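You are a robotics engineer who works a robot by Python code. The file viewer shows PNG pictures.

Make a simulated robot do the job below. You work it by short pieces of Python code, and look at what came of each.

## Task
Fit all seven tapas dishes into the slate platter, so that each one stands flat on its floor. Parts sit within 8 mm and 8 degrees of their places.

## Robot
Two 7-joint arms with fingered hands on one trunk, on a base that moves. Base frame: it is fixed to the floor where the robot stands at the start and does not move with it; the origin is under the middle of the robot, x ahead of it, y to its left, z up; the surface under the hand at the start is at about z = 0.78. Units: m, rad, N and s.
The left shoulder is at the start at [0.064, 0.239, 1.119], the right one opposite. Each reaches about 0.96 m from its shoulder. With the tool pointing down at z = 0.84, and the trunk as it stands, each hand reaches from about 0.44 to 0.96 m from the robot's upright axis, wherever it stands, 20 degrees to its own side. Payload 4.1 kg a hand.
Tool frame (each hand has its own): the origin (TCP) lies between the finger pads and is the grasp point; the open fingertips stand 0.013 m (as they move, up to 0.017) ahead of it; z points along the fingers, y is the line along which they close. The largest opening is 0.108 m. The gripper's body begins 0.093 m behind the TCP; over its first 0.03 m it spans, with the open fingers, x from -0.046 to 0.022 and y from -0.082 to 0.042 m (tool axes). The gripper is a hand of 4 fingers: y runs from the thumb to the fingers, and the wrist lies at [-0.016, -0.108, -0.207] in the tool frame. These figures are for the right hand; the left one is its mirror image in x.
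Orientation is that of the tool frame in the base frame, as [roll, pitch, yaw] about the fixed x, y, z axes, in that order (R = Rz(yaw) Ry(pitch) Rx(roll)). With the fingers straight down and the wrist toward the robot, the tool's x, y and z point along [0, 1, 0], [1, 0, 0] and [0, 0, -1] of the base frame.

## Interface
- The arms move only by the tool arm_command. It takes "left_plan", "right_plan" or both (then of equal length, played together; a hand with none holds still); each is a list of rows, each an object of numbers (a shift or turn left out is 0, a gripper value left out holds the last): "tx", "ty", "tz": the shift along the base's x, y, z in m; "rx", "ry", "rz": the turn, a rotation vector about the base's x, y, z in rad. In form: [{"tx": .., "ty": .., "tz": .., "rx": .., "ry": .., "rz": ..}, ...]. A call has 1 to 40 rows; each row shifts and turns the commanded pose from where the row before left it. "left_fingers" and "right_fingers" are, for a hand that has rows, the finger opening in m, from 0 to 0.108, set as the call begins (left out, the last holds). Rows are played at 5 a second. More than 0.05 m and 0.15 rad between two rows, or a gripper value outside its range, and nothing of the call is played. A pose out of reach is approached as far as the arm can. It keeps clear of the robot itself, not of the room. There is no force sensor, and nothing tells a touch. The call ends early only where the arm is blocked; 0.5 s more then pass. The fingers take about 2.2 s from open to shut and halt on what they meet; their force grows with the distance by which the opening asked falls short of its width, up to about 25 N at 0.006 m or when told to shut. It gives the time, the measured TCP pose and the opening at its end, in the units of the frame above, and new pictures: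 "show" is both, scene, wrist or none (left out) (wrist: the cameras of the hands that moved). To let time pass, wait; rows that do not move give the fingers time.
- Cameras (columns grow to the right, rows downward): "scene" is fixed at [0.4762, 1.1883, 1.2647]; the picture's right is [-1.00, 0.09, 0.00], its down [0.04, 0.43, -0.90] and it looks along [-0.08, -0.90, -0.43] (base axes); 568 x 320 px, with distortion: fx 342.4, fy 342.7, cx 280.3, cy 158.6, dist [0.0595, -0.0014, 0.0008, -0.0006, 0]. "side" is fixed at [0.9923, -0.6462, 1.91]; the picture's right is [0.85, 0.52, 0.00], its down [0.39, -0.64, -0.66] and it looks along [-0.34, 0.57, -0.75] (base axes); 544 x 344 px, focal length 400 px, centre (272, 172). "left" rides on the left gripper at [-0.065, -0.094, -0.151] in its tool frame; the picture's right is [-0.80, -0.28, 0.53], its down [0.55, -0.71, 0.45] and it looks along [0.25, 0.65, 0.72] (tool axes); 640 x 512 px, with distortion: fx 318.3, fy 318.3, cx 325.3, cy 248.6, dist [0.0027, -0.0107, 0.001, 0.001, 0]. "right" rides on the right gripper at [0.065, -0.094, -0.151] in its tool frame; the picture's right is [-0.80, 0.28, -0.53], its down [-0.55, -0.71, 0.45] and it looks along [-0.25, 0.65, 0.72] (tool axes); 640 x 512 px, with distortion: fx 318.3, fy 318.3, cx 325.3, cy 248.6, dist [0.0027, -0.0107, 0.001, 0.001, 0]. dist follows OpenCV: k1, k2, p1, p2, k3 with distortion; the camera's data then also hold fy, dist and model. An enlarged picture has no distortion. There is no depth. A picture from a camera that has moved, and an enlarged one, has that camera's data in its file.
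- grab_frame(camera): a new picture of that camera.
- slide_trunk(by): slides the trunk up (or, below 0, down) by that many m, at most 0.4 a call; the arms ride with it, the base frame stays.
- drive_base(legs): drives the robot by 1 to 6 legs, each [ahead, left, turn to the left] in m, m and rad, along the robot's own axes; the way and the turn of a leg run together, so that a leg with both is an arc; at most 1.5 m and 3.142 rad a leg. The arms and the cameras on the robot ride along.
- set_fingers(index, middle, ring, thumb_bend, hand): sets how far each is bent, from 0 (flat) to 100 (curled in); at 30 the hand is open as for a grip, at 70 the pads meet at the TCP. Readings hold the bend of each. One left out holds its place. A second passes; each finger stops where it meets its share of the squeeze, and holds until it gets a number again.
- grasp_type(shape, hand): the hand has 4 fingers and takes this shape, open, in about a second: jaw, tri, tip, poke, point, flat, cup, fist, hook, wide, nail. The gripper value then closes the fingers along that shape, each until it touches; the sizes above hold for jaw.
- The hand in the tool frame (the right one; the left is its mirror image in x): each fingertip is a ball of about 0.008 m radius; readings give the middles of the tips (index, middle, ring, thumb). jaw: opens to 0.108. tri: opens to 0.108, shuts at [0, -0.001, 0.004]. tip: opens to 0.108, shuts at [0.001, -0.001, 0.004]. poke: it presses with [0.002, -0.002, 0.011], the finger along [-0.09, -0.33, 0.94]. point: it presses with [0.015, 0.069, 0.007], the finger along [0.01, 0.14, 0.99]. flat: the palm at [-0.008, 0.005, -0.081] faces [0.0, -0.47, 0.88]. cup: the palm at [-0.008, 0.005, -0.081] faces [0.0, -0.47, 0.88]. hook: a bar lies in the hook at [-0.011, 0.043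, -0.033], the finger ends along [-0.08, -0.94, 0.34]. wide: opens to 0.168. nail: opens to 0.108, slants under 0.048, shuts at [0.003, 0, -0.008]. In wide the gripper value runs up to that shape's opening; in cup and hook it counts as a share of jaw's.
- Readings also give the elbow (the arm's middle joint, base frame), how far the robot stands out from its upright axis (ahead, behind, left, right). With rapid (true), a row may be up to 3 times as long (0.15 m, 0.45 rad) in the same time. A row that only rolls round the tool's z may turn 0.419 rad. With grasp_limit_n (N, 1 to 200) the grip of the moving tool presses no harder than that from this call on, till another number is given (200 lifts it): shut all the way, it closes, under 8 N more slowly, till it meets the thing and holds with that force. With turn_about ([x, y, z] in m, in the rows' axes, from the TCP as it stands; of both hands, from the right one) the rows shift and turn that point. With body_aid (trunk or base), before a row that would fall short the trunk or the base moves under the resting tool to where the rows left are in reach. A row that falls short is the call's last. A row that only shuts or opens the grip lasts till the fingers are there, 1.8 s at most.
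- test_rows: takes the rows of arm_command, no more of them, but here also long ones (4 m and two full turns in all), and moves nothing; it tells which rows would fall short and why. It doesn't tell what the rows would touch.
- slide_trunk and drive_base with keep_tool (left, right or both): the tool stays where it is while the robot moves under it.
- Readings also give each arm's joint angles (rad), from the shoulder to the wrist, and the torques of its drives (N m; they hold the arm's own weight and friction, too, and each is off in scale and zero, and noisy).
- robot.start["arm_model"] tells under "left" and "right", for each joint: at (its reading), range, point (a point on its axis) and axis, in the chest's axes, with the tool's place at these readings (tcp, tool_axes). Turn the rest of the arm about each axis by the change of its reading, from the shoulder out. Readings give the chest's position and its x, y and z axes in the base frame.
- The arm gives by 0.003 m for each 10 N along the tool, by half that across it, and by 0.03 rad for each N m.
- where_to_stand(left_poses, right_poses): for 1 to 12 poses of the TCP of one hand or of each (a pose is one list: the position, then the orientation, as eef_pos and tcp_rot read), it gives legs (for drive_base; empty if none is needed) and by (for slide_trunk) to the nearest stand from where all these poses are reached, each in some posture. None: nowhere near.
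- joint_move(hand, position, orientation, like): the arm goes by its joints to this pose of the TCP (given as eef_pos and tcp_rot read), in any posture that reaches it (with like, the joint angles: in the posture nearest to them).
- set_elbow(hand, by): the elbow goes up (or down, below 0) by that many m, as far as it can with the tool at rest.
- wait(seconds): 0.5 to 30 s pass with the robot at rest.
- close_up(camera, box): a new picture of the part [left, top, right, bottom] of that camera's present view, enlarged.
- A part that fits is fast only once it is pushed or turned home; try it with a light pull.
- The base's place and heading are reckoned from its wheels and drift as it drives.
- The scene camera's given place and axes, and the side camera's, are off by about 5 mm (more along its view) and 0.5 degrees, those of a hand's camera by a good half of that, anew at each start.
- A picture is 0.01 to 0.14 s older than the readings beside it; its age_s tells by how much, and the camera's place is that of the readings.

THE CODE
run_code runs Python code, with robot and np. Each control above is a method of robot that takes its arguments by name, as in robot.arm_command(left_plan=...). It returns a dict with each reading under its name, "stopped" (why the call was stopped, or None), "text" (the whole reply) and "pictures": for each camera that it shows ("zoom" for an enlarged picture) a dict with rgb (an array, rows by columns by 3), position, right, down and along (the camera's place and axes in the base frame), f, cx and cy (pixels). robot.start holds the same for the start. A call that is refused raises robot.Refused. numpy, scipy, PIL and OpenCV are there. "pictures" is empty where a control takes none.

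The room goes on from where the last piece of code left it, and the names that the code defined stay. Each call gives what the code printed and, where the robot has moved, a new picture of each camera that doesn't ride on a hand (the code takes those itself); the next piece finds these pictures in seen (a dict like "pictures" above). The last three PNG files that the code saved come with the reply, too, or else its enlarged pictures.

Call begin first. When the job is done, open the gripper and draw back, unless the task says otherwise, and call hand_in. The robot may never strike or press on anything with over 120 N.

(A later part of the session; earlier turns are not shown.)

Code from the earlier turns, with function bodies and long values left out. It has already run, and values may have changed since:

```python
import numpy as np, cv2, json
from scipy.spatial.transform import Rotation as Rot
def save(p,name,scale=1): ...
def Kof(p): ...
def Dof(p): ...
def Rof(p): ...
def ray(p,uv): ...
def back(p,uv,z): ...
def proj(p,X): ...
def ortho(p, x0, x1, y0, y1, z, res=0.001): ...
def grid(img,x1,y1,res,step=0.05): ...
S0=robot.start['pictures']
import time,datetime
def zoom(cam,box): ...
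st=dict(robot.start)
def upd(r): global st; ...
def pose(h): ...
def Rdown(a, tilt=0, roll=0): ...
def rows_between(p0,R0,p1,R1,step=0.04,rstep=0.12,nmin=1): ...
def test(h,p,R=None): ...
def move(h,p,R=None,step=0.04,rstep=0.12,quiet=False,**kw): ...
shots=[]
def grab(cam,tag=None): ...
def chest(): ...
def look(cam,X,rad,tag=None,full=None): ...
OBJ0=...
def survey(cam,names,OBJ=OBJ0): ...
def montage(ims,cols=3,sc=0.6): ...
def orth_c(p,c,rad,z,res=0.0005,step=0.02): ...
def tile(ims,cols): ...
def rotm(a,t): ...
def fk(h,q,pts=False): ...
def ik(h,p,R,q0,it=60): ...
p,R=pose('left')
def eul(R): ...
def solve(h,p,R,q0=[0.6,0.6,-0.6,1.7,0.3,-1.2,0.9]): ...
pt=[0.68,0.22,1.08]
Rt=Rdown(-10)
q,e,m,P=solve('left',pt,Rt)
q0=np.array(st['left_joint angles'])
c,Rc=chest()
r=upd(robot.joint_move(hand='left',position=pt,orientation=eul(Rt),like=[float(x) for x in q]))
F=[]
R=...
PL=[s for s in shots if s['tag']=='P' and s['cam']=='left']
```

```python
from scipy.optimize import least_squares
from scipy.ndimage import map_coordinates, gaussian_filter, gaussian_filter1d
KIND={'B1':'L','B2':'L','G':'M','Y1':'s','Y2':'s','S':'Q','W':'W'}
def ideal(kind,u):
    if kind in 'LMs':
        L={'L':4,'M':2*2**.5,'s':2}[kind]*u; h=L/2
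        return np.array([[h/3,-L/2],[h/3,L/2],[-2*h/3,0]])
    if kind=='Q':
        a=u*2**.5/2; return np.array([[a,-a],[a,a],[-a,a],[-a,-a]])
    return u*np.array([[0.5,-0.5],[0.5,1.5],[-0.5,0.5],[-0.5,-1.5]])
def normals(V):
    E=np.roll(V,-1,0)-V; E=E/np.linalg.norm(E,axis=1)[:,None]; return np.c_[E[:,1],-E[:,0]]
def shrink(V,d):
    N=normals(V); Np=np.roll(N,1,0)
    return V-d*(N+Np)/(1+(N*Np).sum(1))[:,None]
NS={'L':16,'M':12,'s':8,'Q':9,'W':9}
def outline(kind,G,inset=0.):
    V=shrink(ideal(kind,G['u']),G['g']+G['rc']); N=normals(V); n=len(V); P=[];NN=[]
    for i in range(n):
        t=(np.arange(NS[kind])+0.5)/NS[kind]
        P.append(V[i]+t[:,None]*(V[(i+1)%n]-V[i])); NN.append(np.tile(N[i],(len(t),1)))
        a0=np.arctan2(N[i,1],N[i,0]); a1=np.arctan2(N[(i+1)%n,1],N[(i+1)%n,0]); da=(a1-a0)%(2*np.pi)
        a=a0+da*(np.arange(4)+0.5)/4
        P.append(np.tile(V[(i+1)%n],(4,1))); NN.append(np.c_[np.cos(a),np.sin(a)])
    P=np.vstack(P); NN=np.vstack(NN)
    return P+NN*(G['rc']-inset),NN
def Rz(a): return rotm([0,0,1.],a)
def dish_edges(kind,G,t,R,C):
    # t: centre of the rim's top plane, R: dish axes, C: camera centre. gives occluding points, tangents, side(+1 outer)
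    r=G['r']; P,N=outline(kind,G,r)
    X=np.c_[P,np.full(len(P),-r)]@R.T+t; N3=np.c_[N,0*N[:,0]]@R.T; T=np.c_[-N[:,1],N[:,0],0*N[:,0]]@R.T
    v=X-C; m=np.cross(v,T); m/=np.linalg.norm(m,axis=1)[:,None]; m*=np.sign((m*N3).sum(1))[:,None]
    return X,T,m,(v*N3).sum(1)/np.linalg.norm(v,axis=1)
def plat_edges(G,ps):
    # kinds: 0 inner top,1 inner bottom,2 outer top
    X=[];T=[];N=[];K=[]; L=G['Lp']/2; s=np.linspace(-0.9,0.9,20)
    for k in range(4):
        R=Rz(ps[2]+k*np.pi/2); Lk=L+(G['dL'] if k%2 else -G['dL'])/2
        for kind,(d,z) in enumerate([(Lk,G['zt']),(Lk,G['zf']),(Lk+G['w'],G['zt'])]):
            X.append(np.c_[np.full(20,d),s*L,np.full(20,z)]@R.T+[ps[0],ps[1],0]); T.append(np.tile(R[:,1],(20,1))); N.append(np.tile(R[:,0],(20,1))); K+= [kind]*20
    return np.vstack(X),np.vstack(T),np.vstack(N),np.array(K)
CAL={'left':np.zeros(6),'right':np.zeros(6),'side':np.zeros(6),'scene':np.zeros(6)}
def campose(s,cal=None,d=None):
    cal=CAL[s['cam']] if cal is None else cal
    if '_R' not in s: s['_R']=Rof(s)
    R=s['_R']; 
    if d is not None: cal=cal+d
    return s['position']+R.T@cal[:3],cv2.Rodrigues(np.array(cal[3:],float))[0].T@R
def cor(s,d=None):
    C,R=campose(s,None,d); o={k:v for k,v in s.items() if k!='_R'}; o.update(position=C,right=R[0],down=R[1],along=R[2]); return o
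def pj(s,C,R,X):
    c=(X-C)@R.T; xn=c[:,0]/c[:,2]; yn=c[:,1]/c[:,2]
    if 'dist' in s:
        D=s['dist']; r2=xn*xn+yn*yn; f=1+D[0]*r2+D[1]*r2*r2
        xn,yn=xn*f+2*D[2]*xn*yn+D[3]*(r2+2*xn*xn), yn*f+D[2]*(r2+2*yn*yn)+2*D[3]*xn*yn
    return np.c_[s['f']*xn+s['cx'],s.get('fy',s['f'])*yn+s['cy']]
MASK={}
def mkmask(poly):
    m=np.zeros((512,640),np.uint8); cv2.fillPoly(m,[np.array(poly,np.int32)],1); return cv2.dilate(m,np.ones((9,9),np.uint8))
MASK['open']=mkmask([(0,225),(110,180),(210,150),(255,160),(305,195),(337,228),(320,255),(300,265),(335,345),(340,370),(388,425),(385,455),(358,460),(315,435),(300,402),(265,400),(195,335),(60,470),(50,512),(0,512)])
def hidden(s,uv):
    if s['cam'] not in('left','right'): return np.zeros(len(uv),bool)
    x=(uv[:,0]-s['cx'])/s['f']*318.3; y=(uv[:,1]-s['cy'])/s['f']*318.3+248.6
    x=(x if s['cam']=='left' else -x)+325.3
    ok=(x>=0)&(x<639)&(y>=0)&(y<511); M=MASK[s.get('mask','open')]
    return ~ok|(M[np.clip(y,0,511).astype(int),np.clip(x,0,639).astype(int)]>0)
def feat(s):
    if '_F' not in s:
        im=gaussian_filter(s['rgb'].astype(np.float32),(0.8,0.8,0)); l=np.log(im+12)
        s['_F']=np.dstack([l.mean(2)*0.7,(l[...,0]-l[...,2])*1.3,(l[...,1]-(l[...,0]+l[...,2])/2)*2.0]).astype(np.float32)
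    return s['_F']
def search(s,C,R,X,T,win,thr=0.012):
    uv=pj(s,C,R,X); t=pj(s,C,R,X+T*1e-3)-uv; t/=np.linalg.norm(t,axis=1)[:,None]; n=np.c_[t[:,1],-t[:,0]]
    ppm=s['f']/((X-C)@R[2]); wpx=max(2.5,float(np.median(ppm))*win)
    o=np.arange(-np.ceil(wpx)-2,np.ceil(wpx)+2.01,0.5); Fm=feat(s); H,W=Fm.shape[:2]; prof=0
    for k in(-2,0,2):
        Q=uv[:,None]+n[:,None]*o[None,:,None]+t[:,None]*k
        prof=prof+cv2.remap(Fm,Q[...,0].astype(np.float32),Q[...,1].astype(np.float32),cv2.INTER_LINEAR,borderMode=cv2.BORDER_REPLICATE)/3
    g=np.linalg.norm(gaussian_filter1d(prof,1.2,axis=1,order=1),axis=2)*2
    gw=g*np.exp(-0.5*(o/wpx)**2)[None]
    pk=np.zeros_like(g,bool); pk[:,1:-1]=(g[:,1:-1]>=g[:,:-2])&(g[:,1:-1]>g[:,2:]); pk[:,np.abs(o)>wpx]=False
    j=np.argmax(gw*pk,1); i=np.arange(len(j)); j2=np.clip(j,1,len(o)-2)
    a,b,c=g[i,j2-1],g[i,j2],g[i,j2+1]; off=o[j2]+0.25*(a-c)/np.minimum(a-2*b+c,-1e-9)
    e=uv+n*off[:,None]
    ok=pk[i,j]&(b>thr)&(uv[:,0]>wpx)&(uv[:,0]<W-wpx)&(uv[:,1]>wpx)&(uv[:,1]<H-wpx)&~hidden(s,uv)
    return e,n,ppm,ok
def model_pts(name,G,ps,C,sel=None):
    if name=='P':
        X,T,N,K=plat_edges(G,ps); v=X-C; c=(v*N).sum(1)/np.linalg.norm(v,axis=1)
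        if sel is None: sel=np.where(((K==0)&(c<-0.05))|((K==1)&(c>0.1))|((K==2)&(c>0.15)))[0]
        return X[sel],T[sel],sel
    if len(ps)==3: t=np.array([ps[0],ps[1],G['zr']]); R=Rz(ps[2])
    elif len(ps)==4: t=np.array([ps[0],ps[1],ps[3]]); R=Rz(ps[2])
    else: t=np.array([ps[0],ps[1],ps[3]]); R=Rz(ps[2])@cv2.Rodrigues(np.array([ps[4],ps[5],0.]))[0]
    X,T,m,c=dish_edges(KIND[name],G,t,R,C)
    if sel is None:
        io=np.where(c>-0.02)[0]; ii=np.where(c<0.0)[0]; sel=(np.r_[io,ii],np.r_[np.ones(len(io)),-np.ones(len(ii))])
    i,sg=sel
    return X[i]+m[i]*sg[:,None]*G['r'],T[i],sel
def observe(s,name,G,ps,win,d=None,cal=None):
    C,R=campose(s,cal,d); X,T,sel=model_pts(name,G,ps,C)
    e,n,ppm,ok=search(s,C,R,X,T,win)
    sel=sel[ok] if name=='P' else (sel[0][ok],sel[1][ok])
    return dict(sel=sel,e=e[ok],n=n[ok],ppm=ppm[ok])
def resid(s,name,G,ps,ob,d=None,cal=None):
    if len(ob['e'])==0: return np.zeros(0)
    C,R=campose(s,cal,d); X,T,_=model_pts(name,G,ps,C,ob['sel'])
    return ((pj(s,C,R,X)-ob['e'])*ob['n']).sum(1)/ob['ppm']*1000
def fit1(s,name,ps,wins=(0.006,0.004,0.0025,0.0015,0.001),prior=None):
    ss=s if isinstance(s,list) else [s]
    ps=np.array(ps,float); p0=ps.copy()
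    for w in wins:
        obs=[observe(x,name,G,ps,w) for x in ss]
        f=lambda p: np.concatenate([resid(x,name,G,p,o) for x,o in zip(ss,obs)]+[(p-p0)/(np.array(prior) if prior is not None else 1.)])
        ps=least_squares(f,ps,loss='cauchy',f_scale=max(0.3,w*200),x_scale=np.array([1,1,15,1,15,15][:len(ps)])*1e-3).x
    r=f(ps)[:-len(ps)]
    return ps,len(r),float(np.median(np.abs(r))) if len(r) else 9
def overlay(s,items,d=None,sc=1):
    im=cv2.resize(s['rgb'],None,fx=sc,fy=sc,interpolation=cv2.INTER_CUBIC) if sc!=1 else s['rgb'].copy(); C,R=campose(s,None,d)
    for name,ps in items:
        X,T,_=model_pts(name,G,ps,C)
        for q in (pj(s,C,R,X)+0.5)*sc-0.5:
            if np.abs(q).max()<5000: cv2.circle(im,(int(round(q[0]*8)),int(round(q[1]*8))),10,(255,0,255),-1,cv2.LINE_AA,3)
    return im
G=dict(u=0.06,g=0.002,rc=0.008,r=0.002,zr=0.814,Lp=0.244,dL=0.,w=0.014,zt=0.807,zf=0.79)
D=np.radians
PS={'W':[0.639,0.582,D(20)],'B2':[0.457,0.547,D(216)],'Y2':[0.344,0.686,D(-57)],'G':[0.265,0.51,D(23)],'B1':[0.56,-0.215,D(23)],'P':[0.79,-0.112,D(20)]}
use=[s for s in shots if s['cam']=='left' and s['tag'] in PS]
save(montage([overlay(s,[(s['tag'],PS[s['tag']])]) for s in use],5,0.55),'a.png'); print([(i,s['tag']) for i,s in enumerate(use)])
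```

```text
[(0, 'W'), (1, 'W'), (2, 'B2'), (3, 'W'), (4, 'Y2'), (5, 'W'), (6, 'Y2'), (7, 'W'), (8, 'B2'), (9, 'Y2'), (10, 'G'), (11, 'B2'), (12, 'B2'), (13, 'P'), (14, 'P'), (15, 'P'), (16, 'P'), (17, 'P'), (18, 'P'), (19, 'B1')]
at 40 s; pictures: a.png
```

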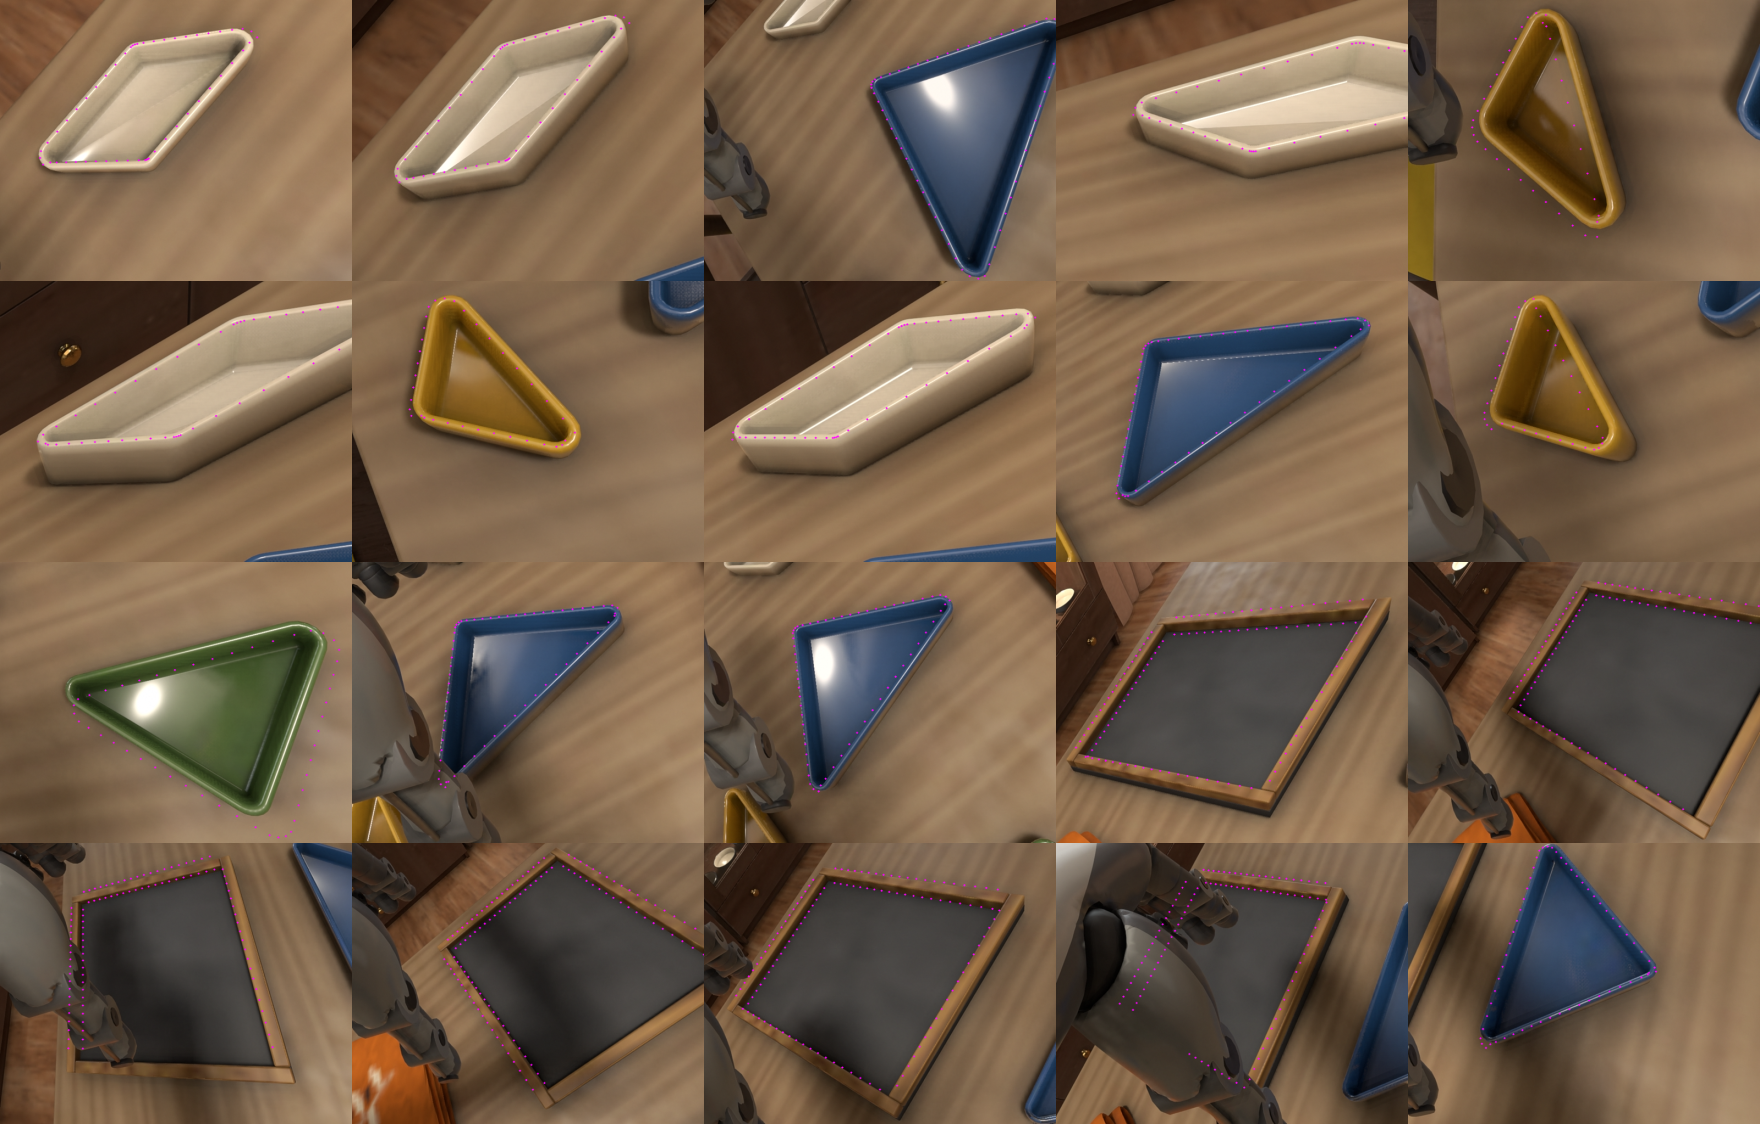

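```python
PS['Y2']=[0.344,0.683,D(-57)]; PS['G']=[0.272,0.512,D(23)]
for n in PS:
    PS[n],k,md=fit1([s for s in use if s['tag']==n],n,PS[n],wins=(0.008,0.005,0.004)); print(n,PS[n].round(4),k,md)
def bundle(use,PS,G,gk,wins,cam='left',sp=(0.0005,0.0015),docal=True,dd=None):
    names=sorted({s['tag'] for s in use}); keys=sorted({tuple(s['position']) for s in use}); ki=[keys.index(tuple(s['position'])) for s in use]
    x=np.r_[CAL[cam],[G[k] for k in gk],np.concatenate([PS[n] for n in names]),np.zeros(6*len(keys))]
    ng=len(gk); no=6+ng+3*len(names); c0=CAL[cam].copy(); g0=x[6:6+ng].copy()
    def un(x):
        g=dict(G); g.update(zip(gk,x[6:6+ng])); return x[:6],g,{n:x[6+ng+3*i:9+ng+3*i] for i,n in enumerate(names)},x[no:].reshape(-1,6)
    sig=np.tile([sp[0]]*3+[sp[1]]*3,len(keys))
    for w in wins:
        cal,g,ps,d=un(x)
        obs=[observe(s,s['tag'],g,ps[s['tag']],w,d[k],cal) for s,k in zip(use,ki)]
        fs=max(0.25,w*150)
        def rob(r): return np.sign(r)*fs*np.sqrt(np.log1p((r/fs)**2))
        def f(x,raw=False):
            cal,g,ps,d=un(x)
            rs=[resid(s,s['tag'],g,ps[s['tag']],o,d[k],cal) for s,o,k in zip(use,obs,ki)]
            if raw: return rs
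            return np.r_[rob(np.concatenate(rs))/0.6,x[no:]/sig,(cal/np.array([.003]*3+[.005]*3) if docal else (cal-c0)*1e6),(x[6:6+ng]-g0)/0.01]
        sol=least_squares(f,x,x_scale=1e-3,max_nfev=8,diff_step=None); x=sol.x
        rs=f(x,True); print(w,'med',np.median(np.abs(np.concatenate(rs))).round(3),len(np.concatenate(rs)))
    cal,g,ps,d=un(x); cov=np.linalg.inv(sol.jac.T@sol.jac); sd=np.sqrt(np.diag(cov))
    print('cal mm',(cal[:3]*1000).round(2),'deg',np.degrees(cal[3:]).round(3),'sd',(sd[:3]*1000).round(2),np.degrees(sd[3:6]).round(2))
    print({k:(round(g[k]*1000,2),round(sd[6+i]*1000,2)) for i,k in enumerate(gk)})
    print('pose dev rms mm',(d[:,:3].std(0)*1000).round(2),'deg',np.degrees(d[:,3:].std(0)).round(3))
    return cal,g,ps,[d[k] for k in ki]
t0=time.time()
cal,g,ps,dd=bundle(use,PS,G,['u','g','rc','r','zr','Lp','dL','w','zt','zf'],(0.004,0.003,0.002,0.0012))
print(time.time()-t0)
CAL['left']=cal; G=g; PS.update(ps); print(PS)
save(montage([overlay(s,[(s['tag'],PS[s['tag']])],d) for s,d in zip(use,dd)],5,0.55),'a.png')
```

```text
W [0.6412 0.5828 0.3456] 233 1.2540818313724895
B2 [0.4572 0.5466 3.761 ] 214 0.7692273415877606
Y2 [ 0.3459  0.6819 -0.9969] 108 0.6150251840615457
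G [0.2718 0.5163 0.3423] 42 0.3734160485723119
B1 [ 0.5614 -0.2189  0.3802] 56 0.4647259097962759
P [ 0.7925 -0.1113  0.3376] 538 0.8370741647878309
0.004 med 0.145 1192
0.003 med 0.133 1220
0.002 med 0.117 1222
0.0012 med 0.105 1222
cal mm [-3.04  0.48  2.92] deg [ 0.026 -0.068 -0.061] sd [1.63 1.39 2.02] [0.07 0.09 0.08]
{'u': (np.float64(60.23), np.float64(0.22)), 'g': (np.float64(1.6), np.float64(0.17)), 'rc': (np.float64(9.65), np.float64(0.15)), 'r': (np.float64(1.82), np.float64(0.1)), 'zr': (np.float64(813.33), np.float64(2.79)), 'Lp': (np.float64(241.69), np.float64(0.64)), 'dL': (np.float64(-0.1), np.float64(0.15)), 'w': (np.float64(13.83), np.float64(0.27)), 'zt': (np.float64(809.05), np.float64(2.8)), 'zf': (np.float64(796.3), np.float64(2.83))}
pose dev rms mm [0.22 0.16 0.14] deg [0.04  0.031 0.033]
37.79302430152893
{'W': array([0.64307771, 0.58707229, 0.34942682]), 'B2': array([0.459087  , 0.55043692, 3.75942375]), 'Y2': array([ 0.34686422,  0.68765296, -1.00001166]), 'G': array([0.27270708, 0.52118778, 0.34849875]), 'B1': array([ 0.56602733, -0.21703925,  0.37950984]), 'P': array([ 0.79374827, -0.10734912,  0.33918225])}
at 40 s; pictures: a.png
```

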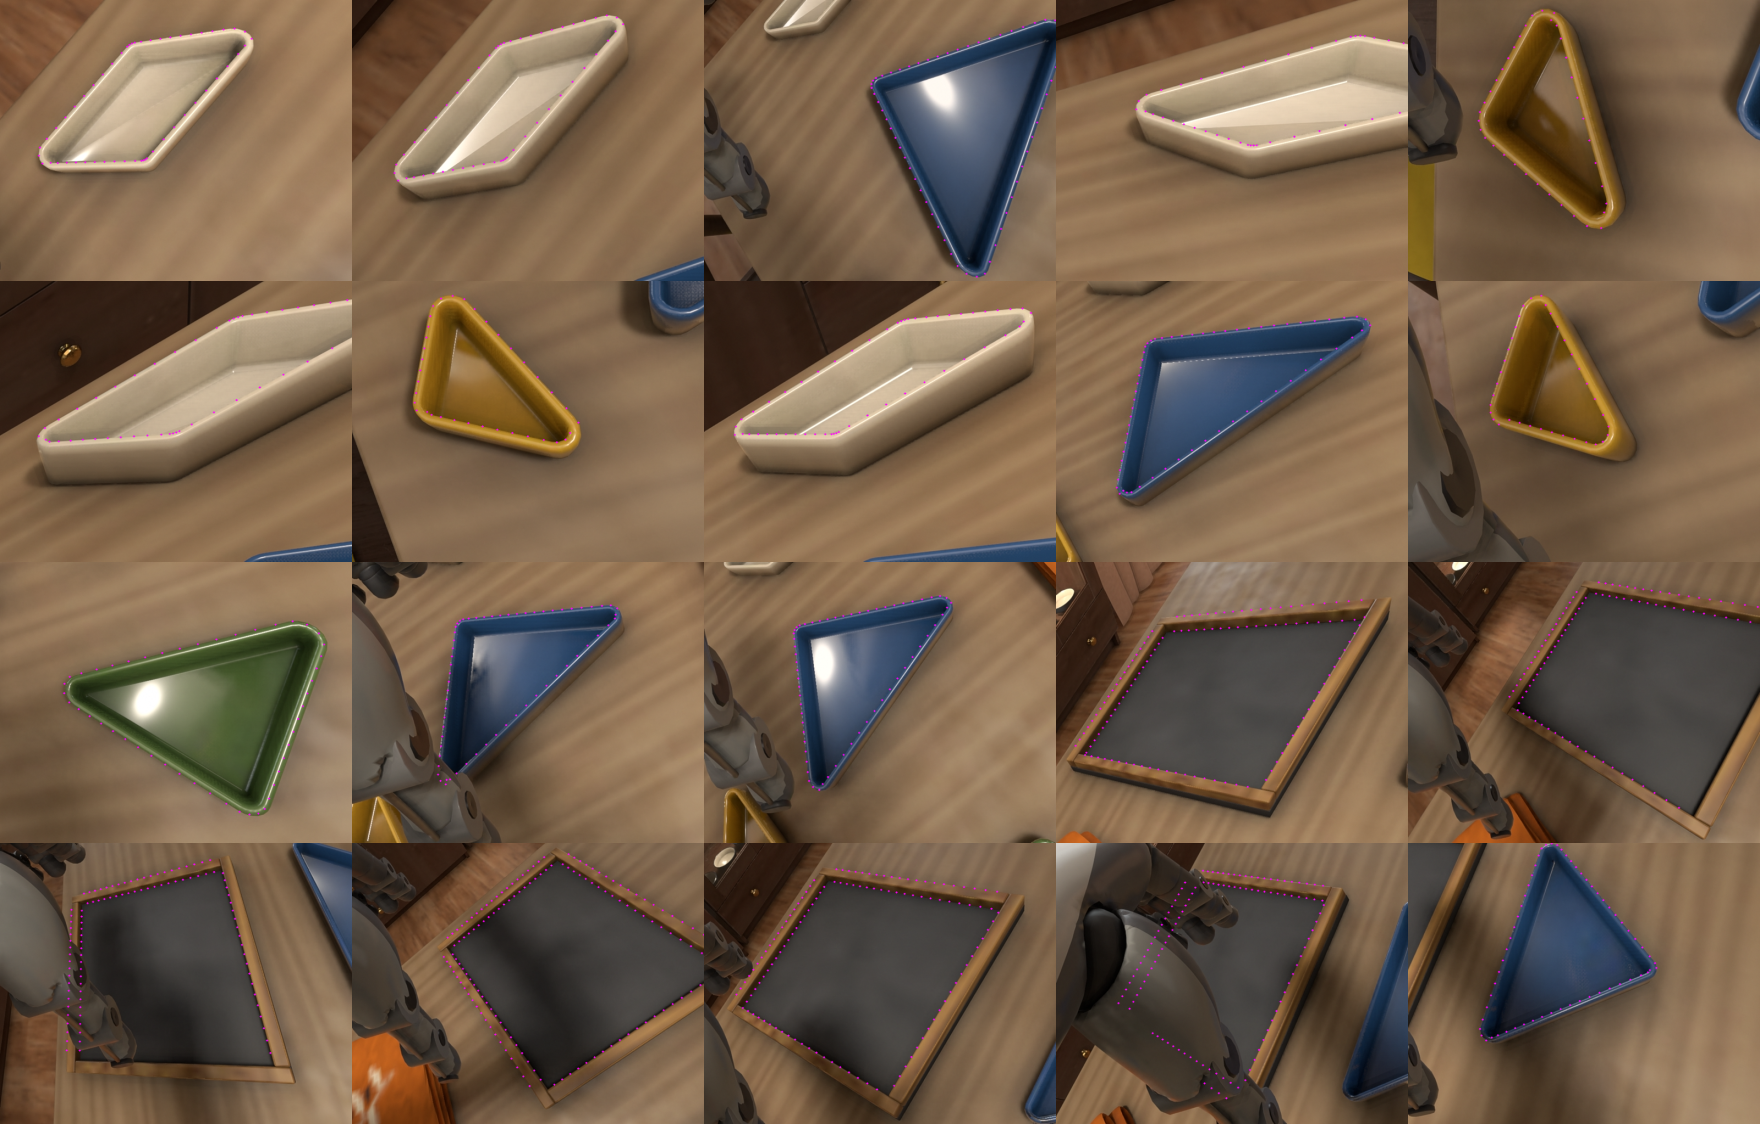

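```python
CAMT=np.array([-0.065,-0.094,-0.151]); AIM=np.array([0.002,0.332,1.093]); AIM/=np.linalg.norm(AIM)
def viewpose(X,R,dist): return np.array(X)-R@(CAMT+AIM*dist)
OBJ0['B1']=([0.566,-0.217],0.11); OBJ0['P']=([0.794,-0.107],0.19)
F=[]; n0=len(shots)
for a,ti,ro,dist in [(-20,25,0,0.36),(-20,-25,0,0.36),(-30,0,25,0.36),(-20,0,-25,0.36),(-90,0,0,0.34),(-120,10,0,0.34),(-50,10,0,0.30)]:
    R=Rdown(a,ti,ro); pos=viewpose([0.566,-0.217,0.813],R,dist)
    t=test('left',pos,R)
    if not t.startswith('every'): print(a,ti,ro,t[:200]); continue
    move('left',pos,R); F.append(survey('left',['P','B1']))
save(montage(F,4,0.6),'a.png'); print(st['left_joint angles'])
```

```text
left at [ 0.6561 -0.1796  0.9917] err mm [ 0.3  1.6 -1.1] rot deg [-0.05  0.52 -0.04] open 0.1077
took ['P', 'B1']
left at [ 0.5037 -0.1249  0.9836] err mm [ 1.6  0.4 -0.2] rot deg [-0.23 -0.12 -0.21] open 0.1077
took ['P', 'B1']
left at [ 0.5461 -0.2325  1.0167] err mm [ 1.  -0.5  1.2] rot deg [ 0.2  -0.08  0.06] open 0.1077
took ['P', 'B1']
left at [ 0.6033 -0.0816  0.962 ] err mm [-0.6  0.1  0.9] rot deg [-0.33 -0.46  0.16] open 0.1077
took ['P', 'B1']
left at [ 0.6295 -0.2137  0.9866] err mm [-0.9 -1.5 -0.7] rot deg [ 0.44 -0.06  0.  ] open 0.1077
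took ['B1']
left at [ 0.611  -0.2732  0.9841] err mm [ 2.  -1.9 -1.4] rot deg [-0.11  0.26  0.15] open 0.1077
took ['B1']
left at [ 0.6341 -0.1943  0.9474] err mm [-0.8  4.5  1.6] rot deg [0.21 0.03 0.16] open 0.1077
took ['P', 'B1']
[1.573, 0.22, -1.663, 1.393, 1.26, -0.815, 0.792]
at 55 s; pictures: scene, side, a.png
```

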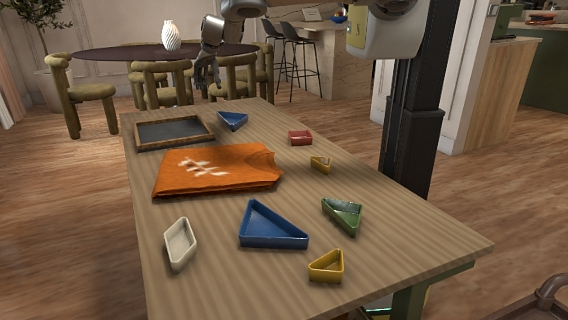

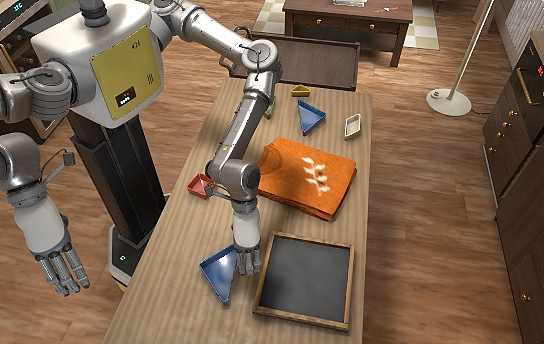

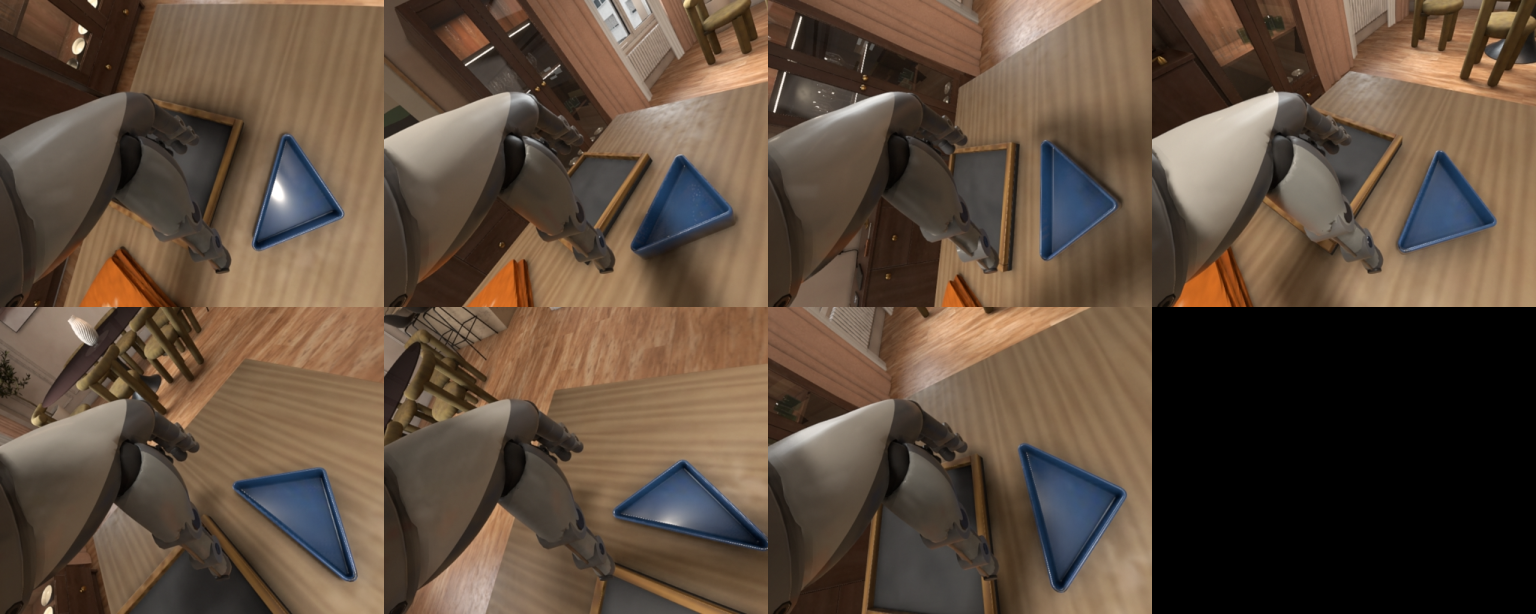

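```python
use=[s for s in shots if s['cam']=='left' and s['tag'] in PS]
t0=time.time()
cal,g,ps,dd=bundle(use,PS,G,['u','g','rc','r','zr','Lp','dL','w','zt','zf'],(0.003,0.0012),sp=(0.0004,0.001))
print(time.time()-t0)
CAL['left']=cal; G=g; PS.update(ps); print(PS)
# dish height: draw the bottom outline at several heights
def draw3(im,s,X,col,d=None,sc=1):
    C,R=campose(s,None,d)
    for q in (pj(s,C,R,X)+0.5)*sc-0.5:
        if np.abs(q).max()<5000: cv2.circle(im,(int(round(q[0]*8)),int(round(q[1]*8))),9,col,-1,cv2.LINE_AA,3)
ims=[]
for i in (1,7):
    s=use[i]; im=cv2.resize(s['rgb'],None,fx=1.4,fy=1.4,interpolation=cv2.INTER_CUBIC); P,N=outline('W',G); ps=PS['W']
    for hh,col in((0.025,(255,0,0)),(0.030,(0,255,0)),(0.035,(0,0,255))):
        draw3(im,s,np.c_[P,np.full(len(P),G['zr']-hh)]@Rz(ps[2]).T+[ps[0],ps[1],0],col,dd[i],1.4)
    ims.append(im)
save(tile(ims,2),'a.png')
```

```text
0.003 med 0.143 1895
0.0012 med 0.106 1879
cal mm [-2.47  0.9   3.4 ] deg [ 0.077 -0.029 -0.037] sd [0.54 0.45 0.59] [0.05 0.05 0.05]
{'u': (np.float64(59.95), np.float64(0.16)), 'g': (np.float64(1.21), np.float64(0.14)), 'rc': (np.float64(9.88), np.float64(0.1)), 'r': (np.float64(1.95), np.float64(0.07)), 'zr': (np.float64(812.11), np.float64(0.6)), 'Lp': (np.float64(241.4), np.float64(0.34)), 'dL': (np.float64(-0.13), np.float64(0.11)), 'w': (np.float64(13.73), np.float64(0.19)), 'zt': (np.float64(808.92), np.float64(0.68)), 'zf': (np.float64(796.06), np.float64(0.72))}
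pose dev rms mm [0.33 0.23 0.22] deg [0.034 0.041 0.022]
47.40338492393494
{'W': array([0.64349438, 0.58654127, 0.34916268]), 'B2': array([0.45922005, 0.55004389, 3.75849203]), 'Y2': array([ 0.34710771,  0.68772483, -0.99959036]), 'G': array([0.27301014, 0.52110281, 0.34813423]), 'B1': array([ 0.56557878, -0.21720668,  0.37887387]), 'P': array([ 0.79304387, -0.10762988,  0.33811249])}
at 55 s; pictures: a.png
```

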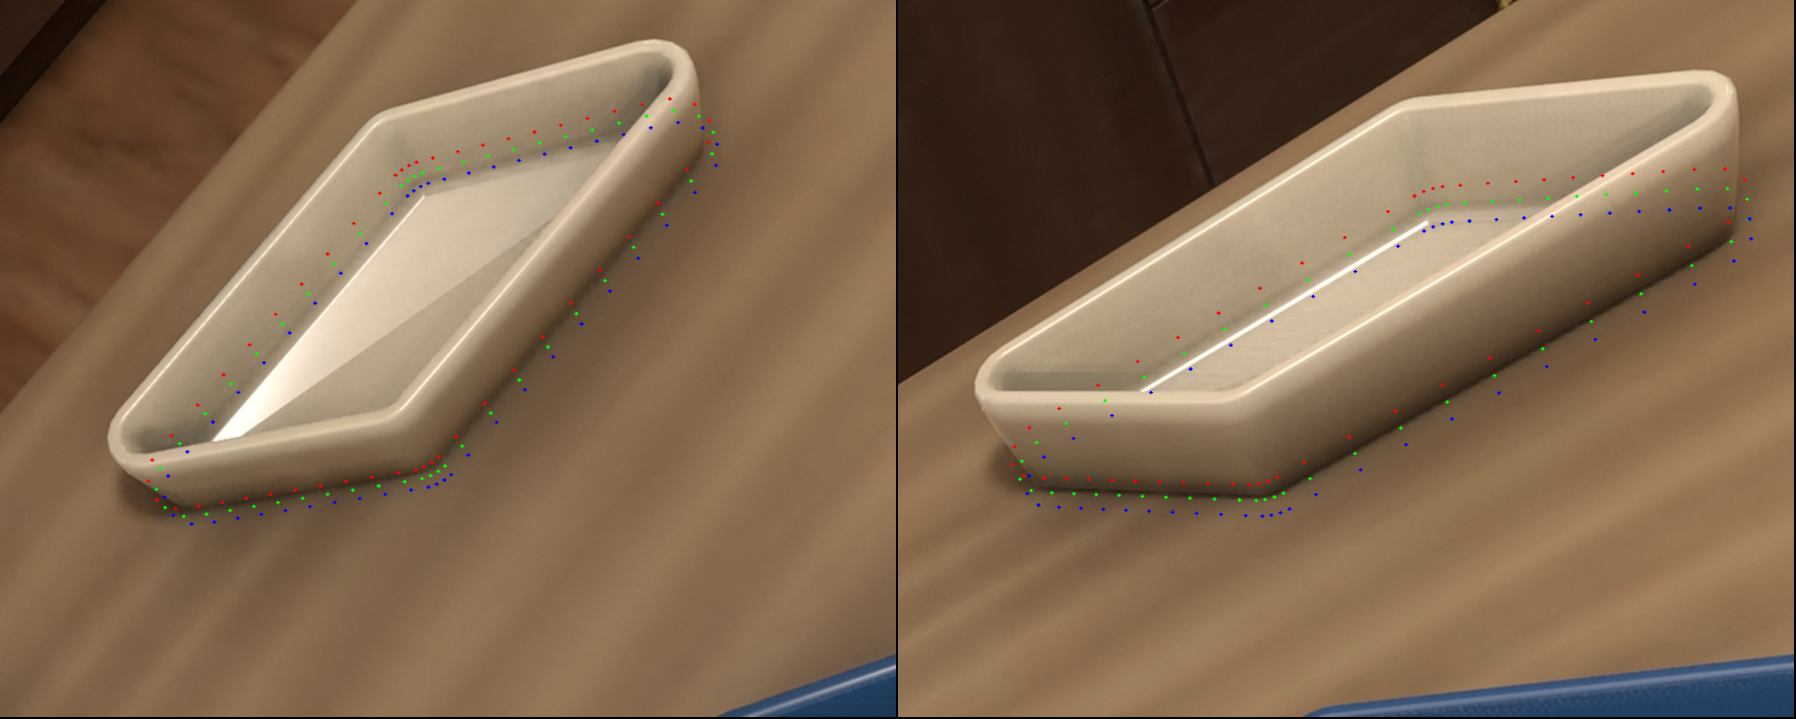

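```python
move('left',[0.62,0.10,1.05],Rdown(-10))
def lookR(h,C,X,heading):
    # tool pose whose camera sits at C and aims (free part of picture) at X
    m=np.array([1 if h=='left' else -1,1,1]); aim=AIM*m; ct=CAMT*m
    R0=Rdown(heading); a=R0@aim; d=np.array(X,float)-C; d/=np.linalg.norm(d)
    ax=np.cross(a,d); R=Rot.from_rotvec(ax/np.linalg.norm(ax)*np.arccos(a@d)).as_matrix()@R0
    return np.array(C)-R@ct,R
p=grab('right'); save(p,'a.png')
pos,R=lookR('right',np.array([0.22,-0.72,1.15]),[0.35,-0.7,0.0],-70); print(pos,test('right',pos,R))
z=zoom('scene',[330,200,568,320]); save(z,'b.png',1.5)
z=zoom('side',[60,180,220,344]); save(z,'c.png',1.5)
print(back(S0['scene'],[[120,115],[265,98],[495,246]],0.781))
```

```text
left at [0.6195 0.1002 1.049 ] err mm [-0.5  0.2 -1. ] rot deg [ 0.08 -0.51 -0.25] open 0.1077
[ 0.19568004 -0.78311075  0.97311707] every row is in reach
right fingertips at the last pose, as now bent (base frame): [[0.227, -0.83, 0.954], [0.21, -0.838, 0.951], [0.193, -0.845, 0.953], [0.167, -0.728, 0.987]]
[[ 1.05419161 -0.33979535  0.781     ]
 [ 0.40188542 -0.57466308  0.781     ]
 [-0.02714124  0.63942101  0.781     ]]
at 57 s; pictures: scene, side, a.png, b.png, c.png
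```

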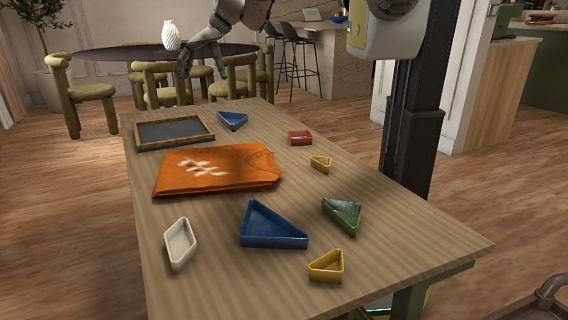

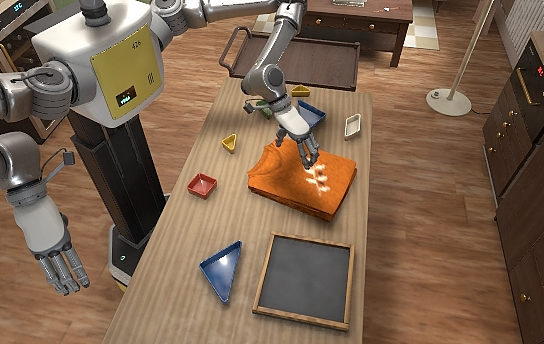

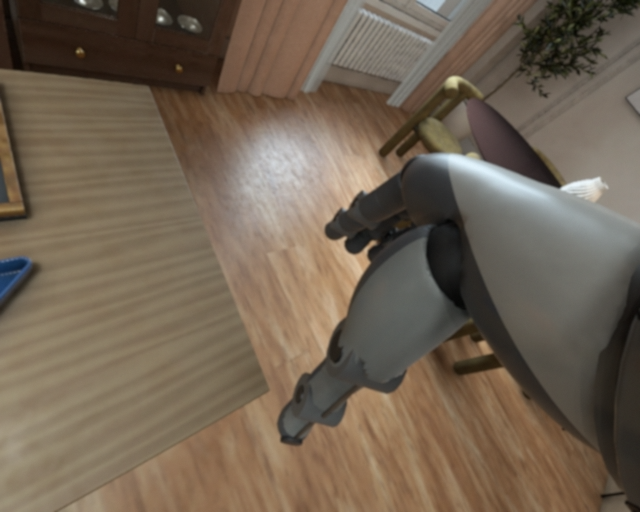

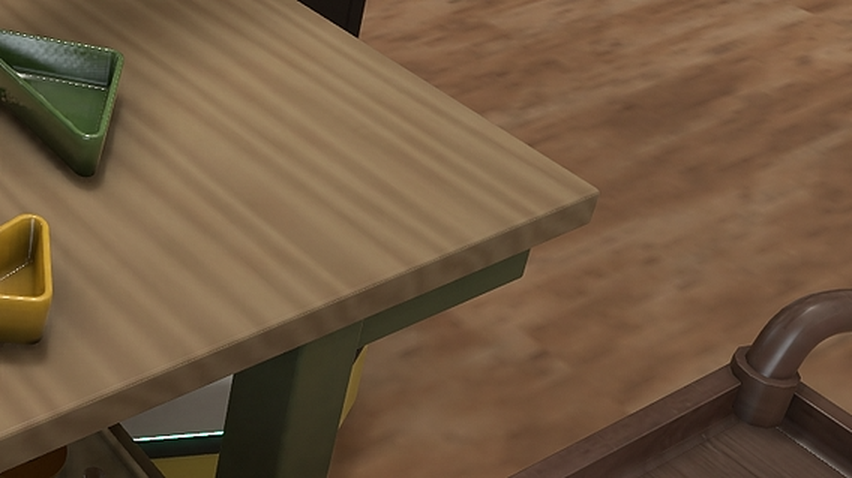

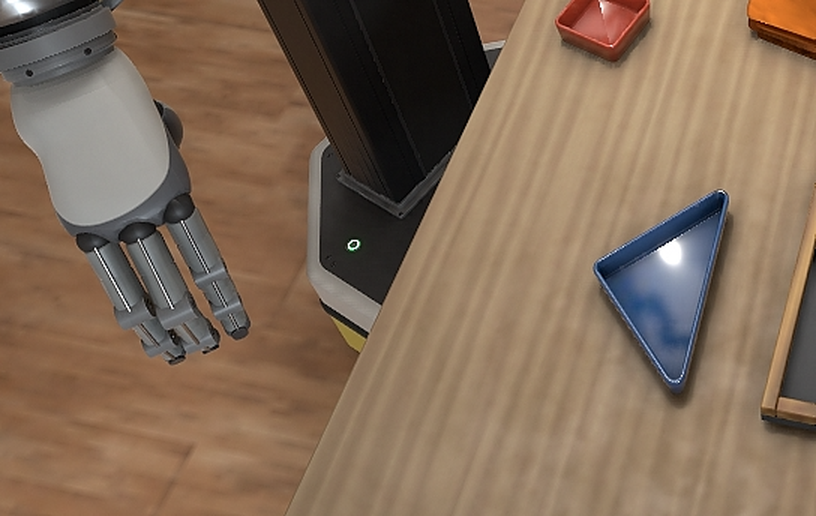

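```python
move('right',[0.40,-0.70,1.15],Rdown(-50))
pos,R=lookR('right',np.array([0.15,-0.78,1.10]),[0.35,-0.42,0.0],-70); t=test('right',pos,R); print(pos,t)
if t.startswith('every'):
    move('right',pos,R); p=grab('right'); save(p,'a.png')
    save(grid(ortho(p,-0.4,0.9,-0.9,0.3,0.03,0.0015),0.9,0.3,0.0015,0.1),'b.png')
```

```text
right at [ 0.3981 -0.6991  1.1494] err mm [-1.9  0.9 -0.6] rot deg [ 0.33 -0.25  0.05] open 0.1079
[ 0.13938293 -0.79010086  0.91119521] right hand would fall short: row 9, 10 (row 9: joint 2, 7 at its end (1 is at the shoulder); short by 0.015 m and 0.017 rad; another posture of the arm reaches the last pose; with body_aid the robot looks for a place from which the rows are in reach)
right fingertips at the last pose, as now bent (base frame): [[0.176, -0.829, 0.881], [0.159, -0.837, 0.876], [0.143, -0.845, 0.874], [0.109, -0.743, 0.937]]
at 59 s; pictures: scene, side
```

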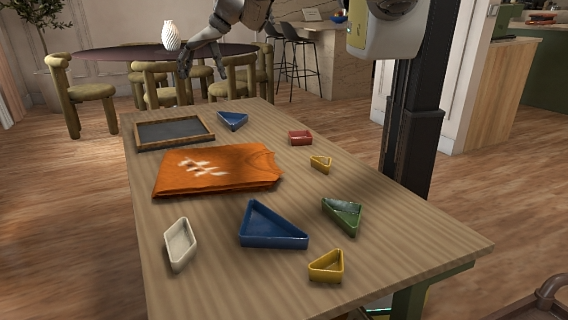

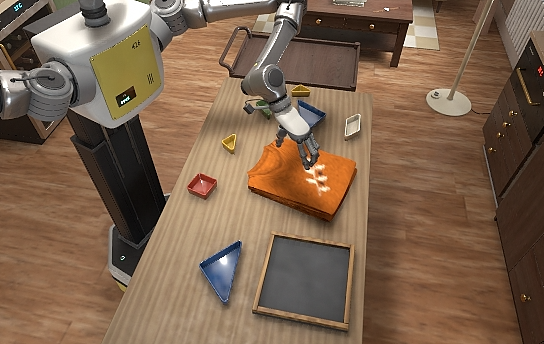

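```python
for C,hd in [([0.17,-0.78,1.12],-85),([0.2,-0.8,1.12],-70),([0.2,-0.8,1.15],-90)]:
    pos,R=lookR('right',np.array(C),[0.33,-0.48,0.0],hd); t=test('right',pos,R); print(pos,t[:120])
    if t.startswith('every'):
        move('right',pos,R); p=grab('right'); save(p,'a.png')
        save(grid(ortho(p,-0.4,0.9,-0.9,0.3,0.03,0.0015),0.9,0.3,0.0015,0.1),'b.png'); break
print(st['right_joint angles'])
```

```text
[ 0.13583006 -0.78605612  0.93383411] every row is in reach
right fingertips at the last pose, as now bent (base frame): [[0.158, -0.833, 0.901], [0.139, -0.8
right at [ 0.1382 -0.7858  0.9338] err mm [ 2.4  0.3 -0. ] rot deg [ 0.22 -0.28  0.23] open 0.1079
[1.958, 2.525, -2.559, 1.199, -1.223, 0.944, -2.752]
at 61 s; pictures: scene, side, a.png, b.png
```

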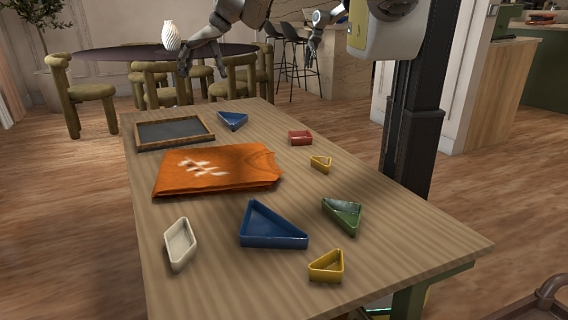

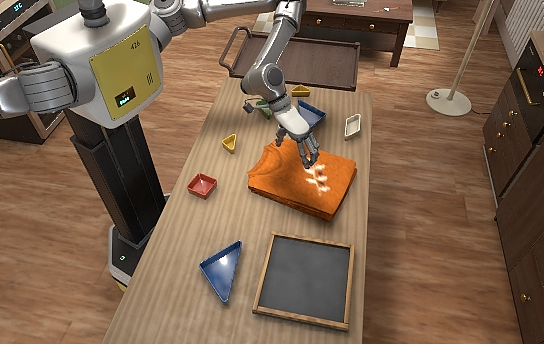

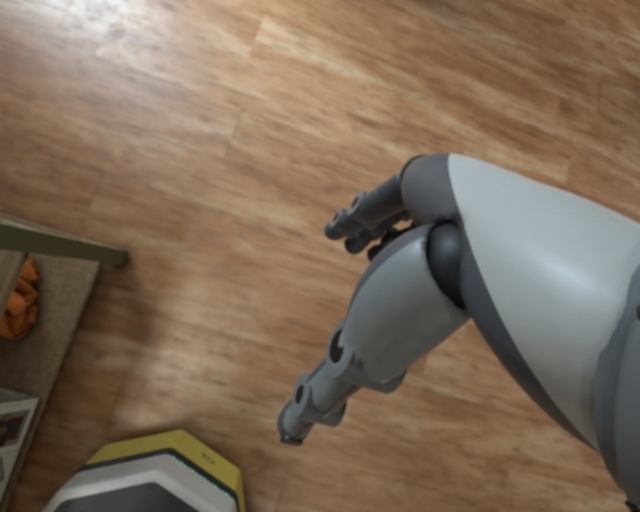

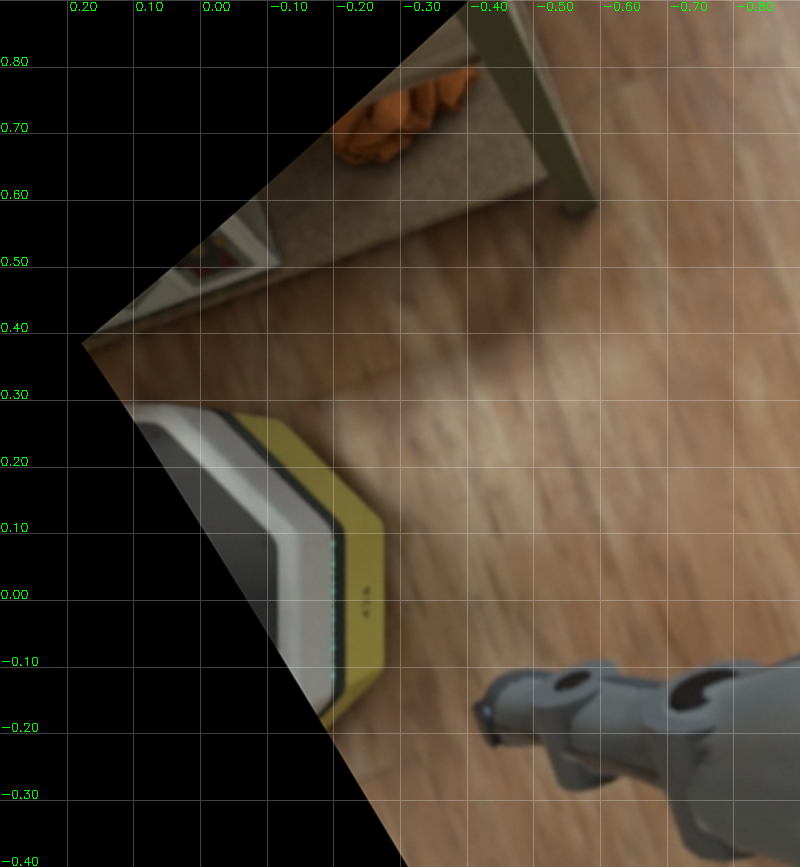

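```python
move('right',[0.38,-0.62,1.10],Rdown(-45)); print(st['right_joint angles'])
move('left',[0.60,0.55,0.98],Rdown(0))
def hold(h,opening=None,n=1,**kw):
    a={h+'_plan':[dict(tx=0.)]*n}
    if opening is not None: a[h+'_fingers']=opening
    return upd(robot.arm_command(**a,**kw))
ims=[]
def prof(cam,X,rad):
    s=S0[cam]; uv=proj(s,X)[0]; d=(np.array(X)-s['position'])@s['along']; r=rad*s['f']/d; H,W=s['rgb'].shape[:2]
    z=zoom(cam,[max(0,uv[0]-r*W/H),max(0,uv[1]-r),min(W,uv[0]+r*W/H),min(H,uv[1]+r)]); z['cam']=cam; return z
for shape,op in [('tri',0.03),('tri',0.004),('jaw',0.004),('tip',0.004)]:
    if st['left_shape']!=shape: upd(robot.grasp_type(shape=shape,hand='left'))
    hold('left',op,2); print(shape,op,st['left_opening'],st['left_fingertips'],st['left_bend'])
    ims.append(prof('scene',pose('left')[0]+[0,0,0.035],0.06)['rgb']); 
    if shape=='tri' and op<0.01: save(grab('left'),'b.png',1.5)
save(tile(ims,2),'a.png',1.3)
```

```text
right at [ 0.3825 -0.6203  1.1009] err mm [ 2.5 -0.3  0.9] rot deg [-0.43 -0.02 -0.37] open 0.1079
[1.431, 2.262, -1.66, 2.037, -1.892, 0.937, -2.087]
left at [0.6006 0.5493 0.9789] err mm [ 0.6 -0.7 -1.1] rot deg [-0.06  0.15 -0.16] open 0.1077
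tri 0.03 0.031 [[-0.0075, 0.0223, 0.0043], [0.0096, 0.0232, 0.0044], [0.0277, -0.0073, -0.0603], [0.0007, -0.0233, 0.0028]] [59.0, 59.0, 95.0, 58.0]
tri 0.004 0.003 [[-0.0089, 0.0093, 0.0042], [0.0079, 0.0074, 0.0047], [0.0271, -0.0078, -0.0609], [-0.0011, -0.0078, 0.0013]] [68.0, 70.0, 96.0, 69.0]
jaw 0.004 0.0038 [[-0.0079, 0.0099, 0.0039], [0.0101, 0.0095, 0.0052], [0.0269, 0.01, 0.0005], [-0.0011, -0.0108, 0.0023]] [68.0, 68.0, 69.0, 68.0]
tip 0.004 0.0045 [[-0.0017, 0.0098, 0.0036], [0.01, -0.0035, -0.0513], [0.0273, -0.0086, -0.0605], [-0.0009, -0.0118, 0.0035]] [67.0, 93.0, 95.0, 68.0]
at 83 s; pictures: scene, side, b.png, a.png
```

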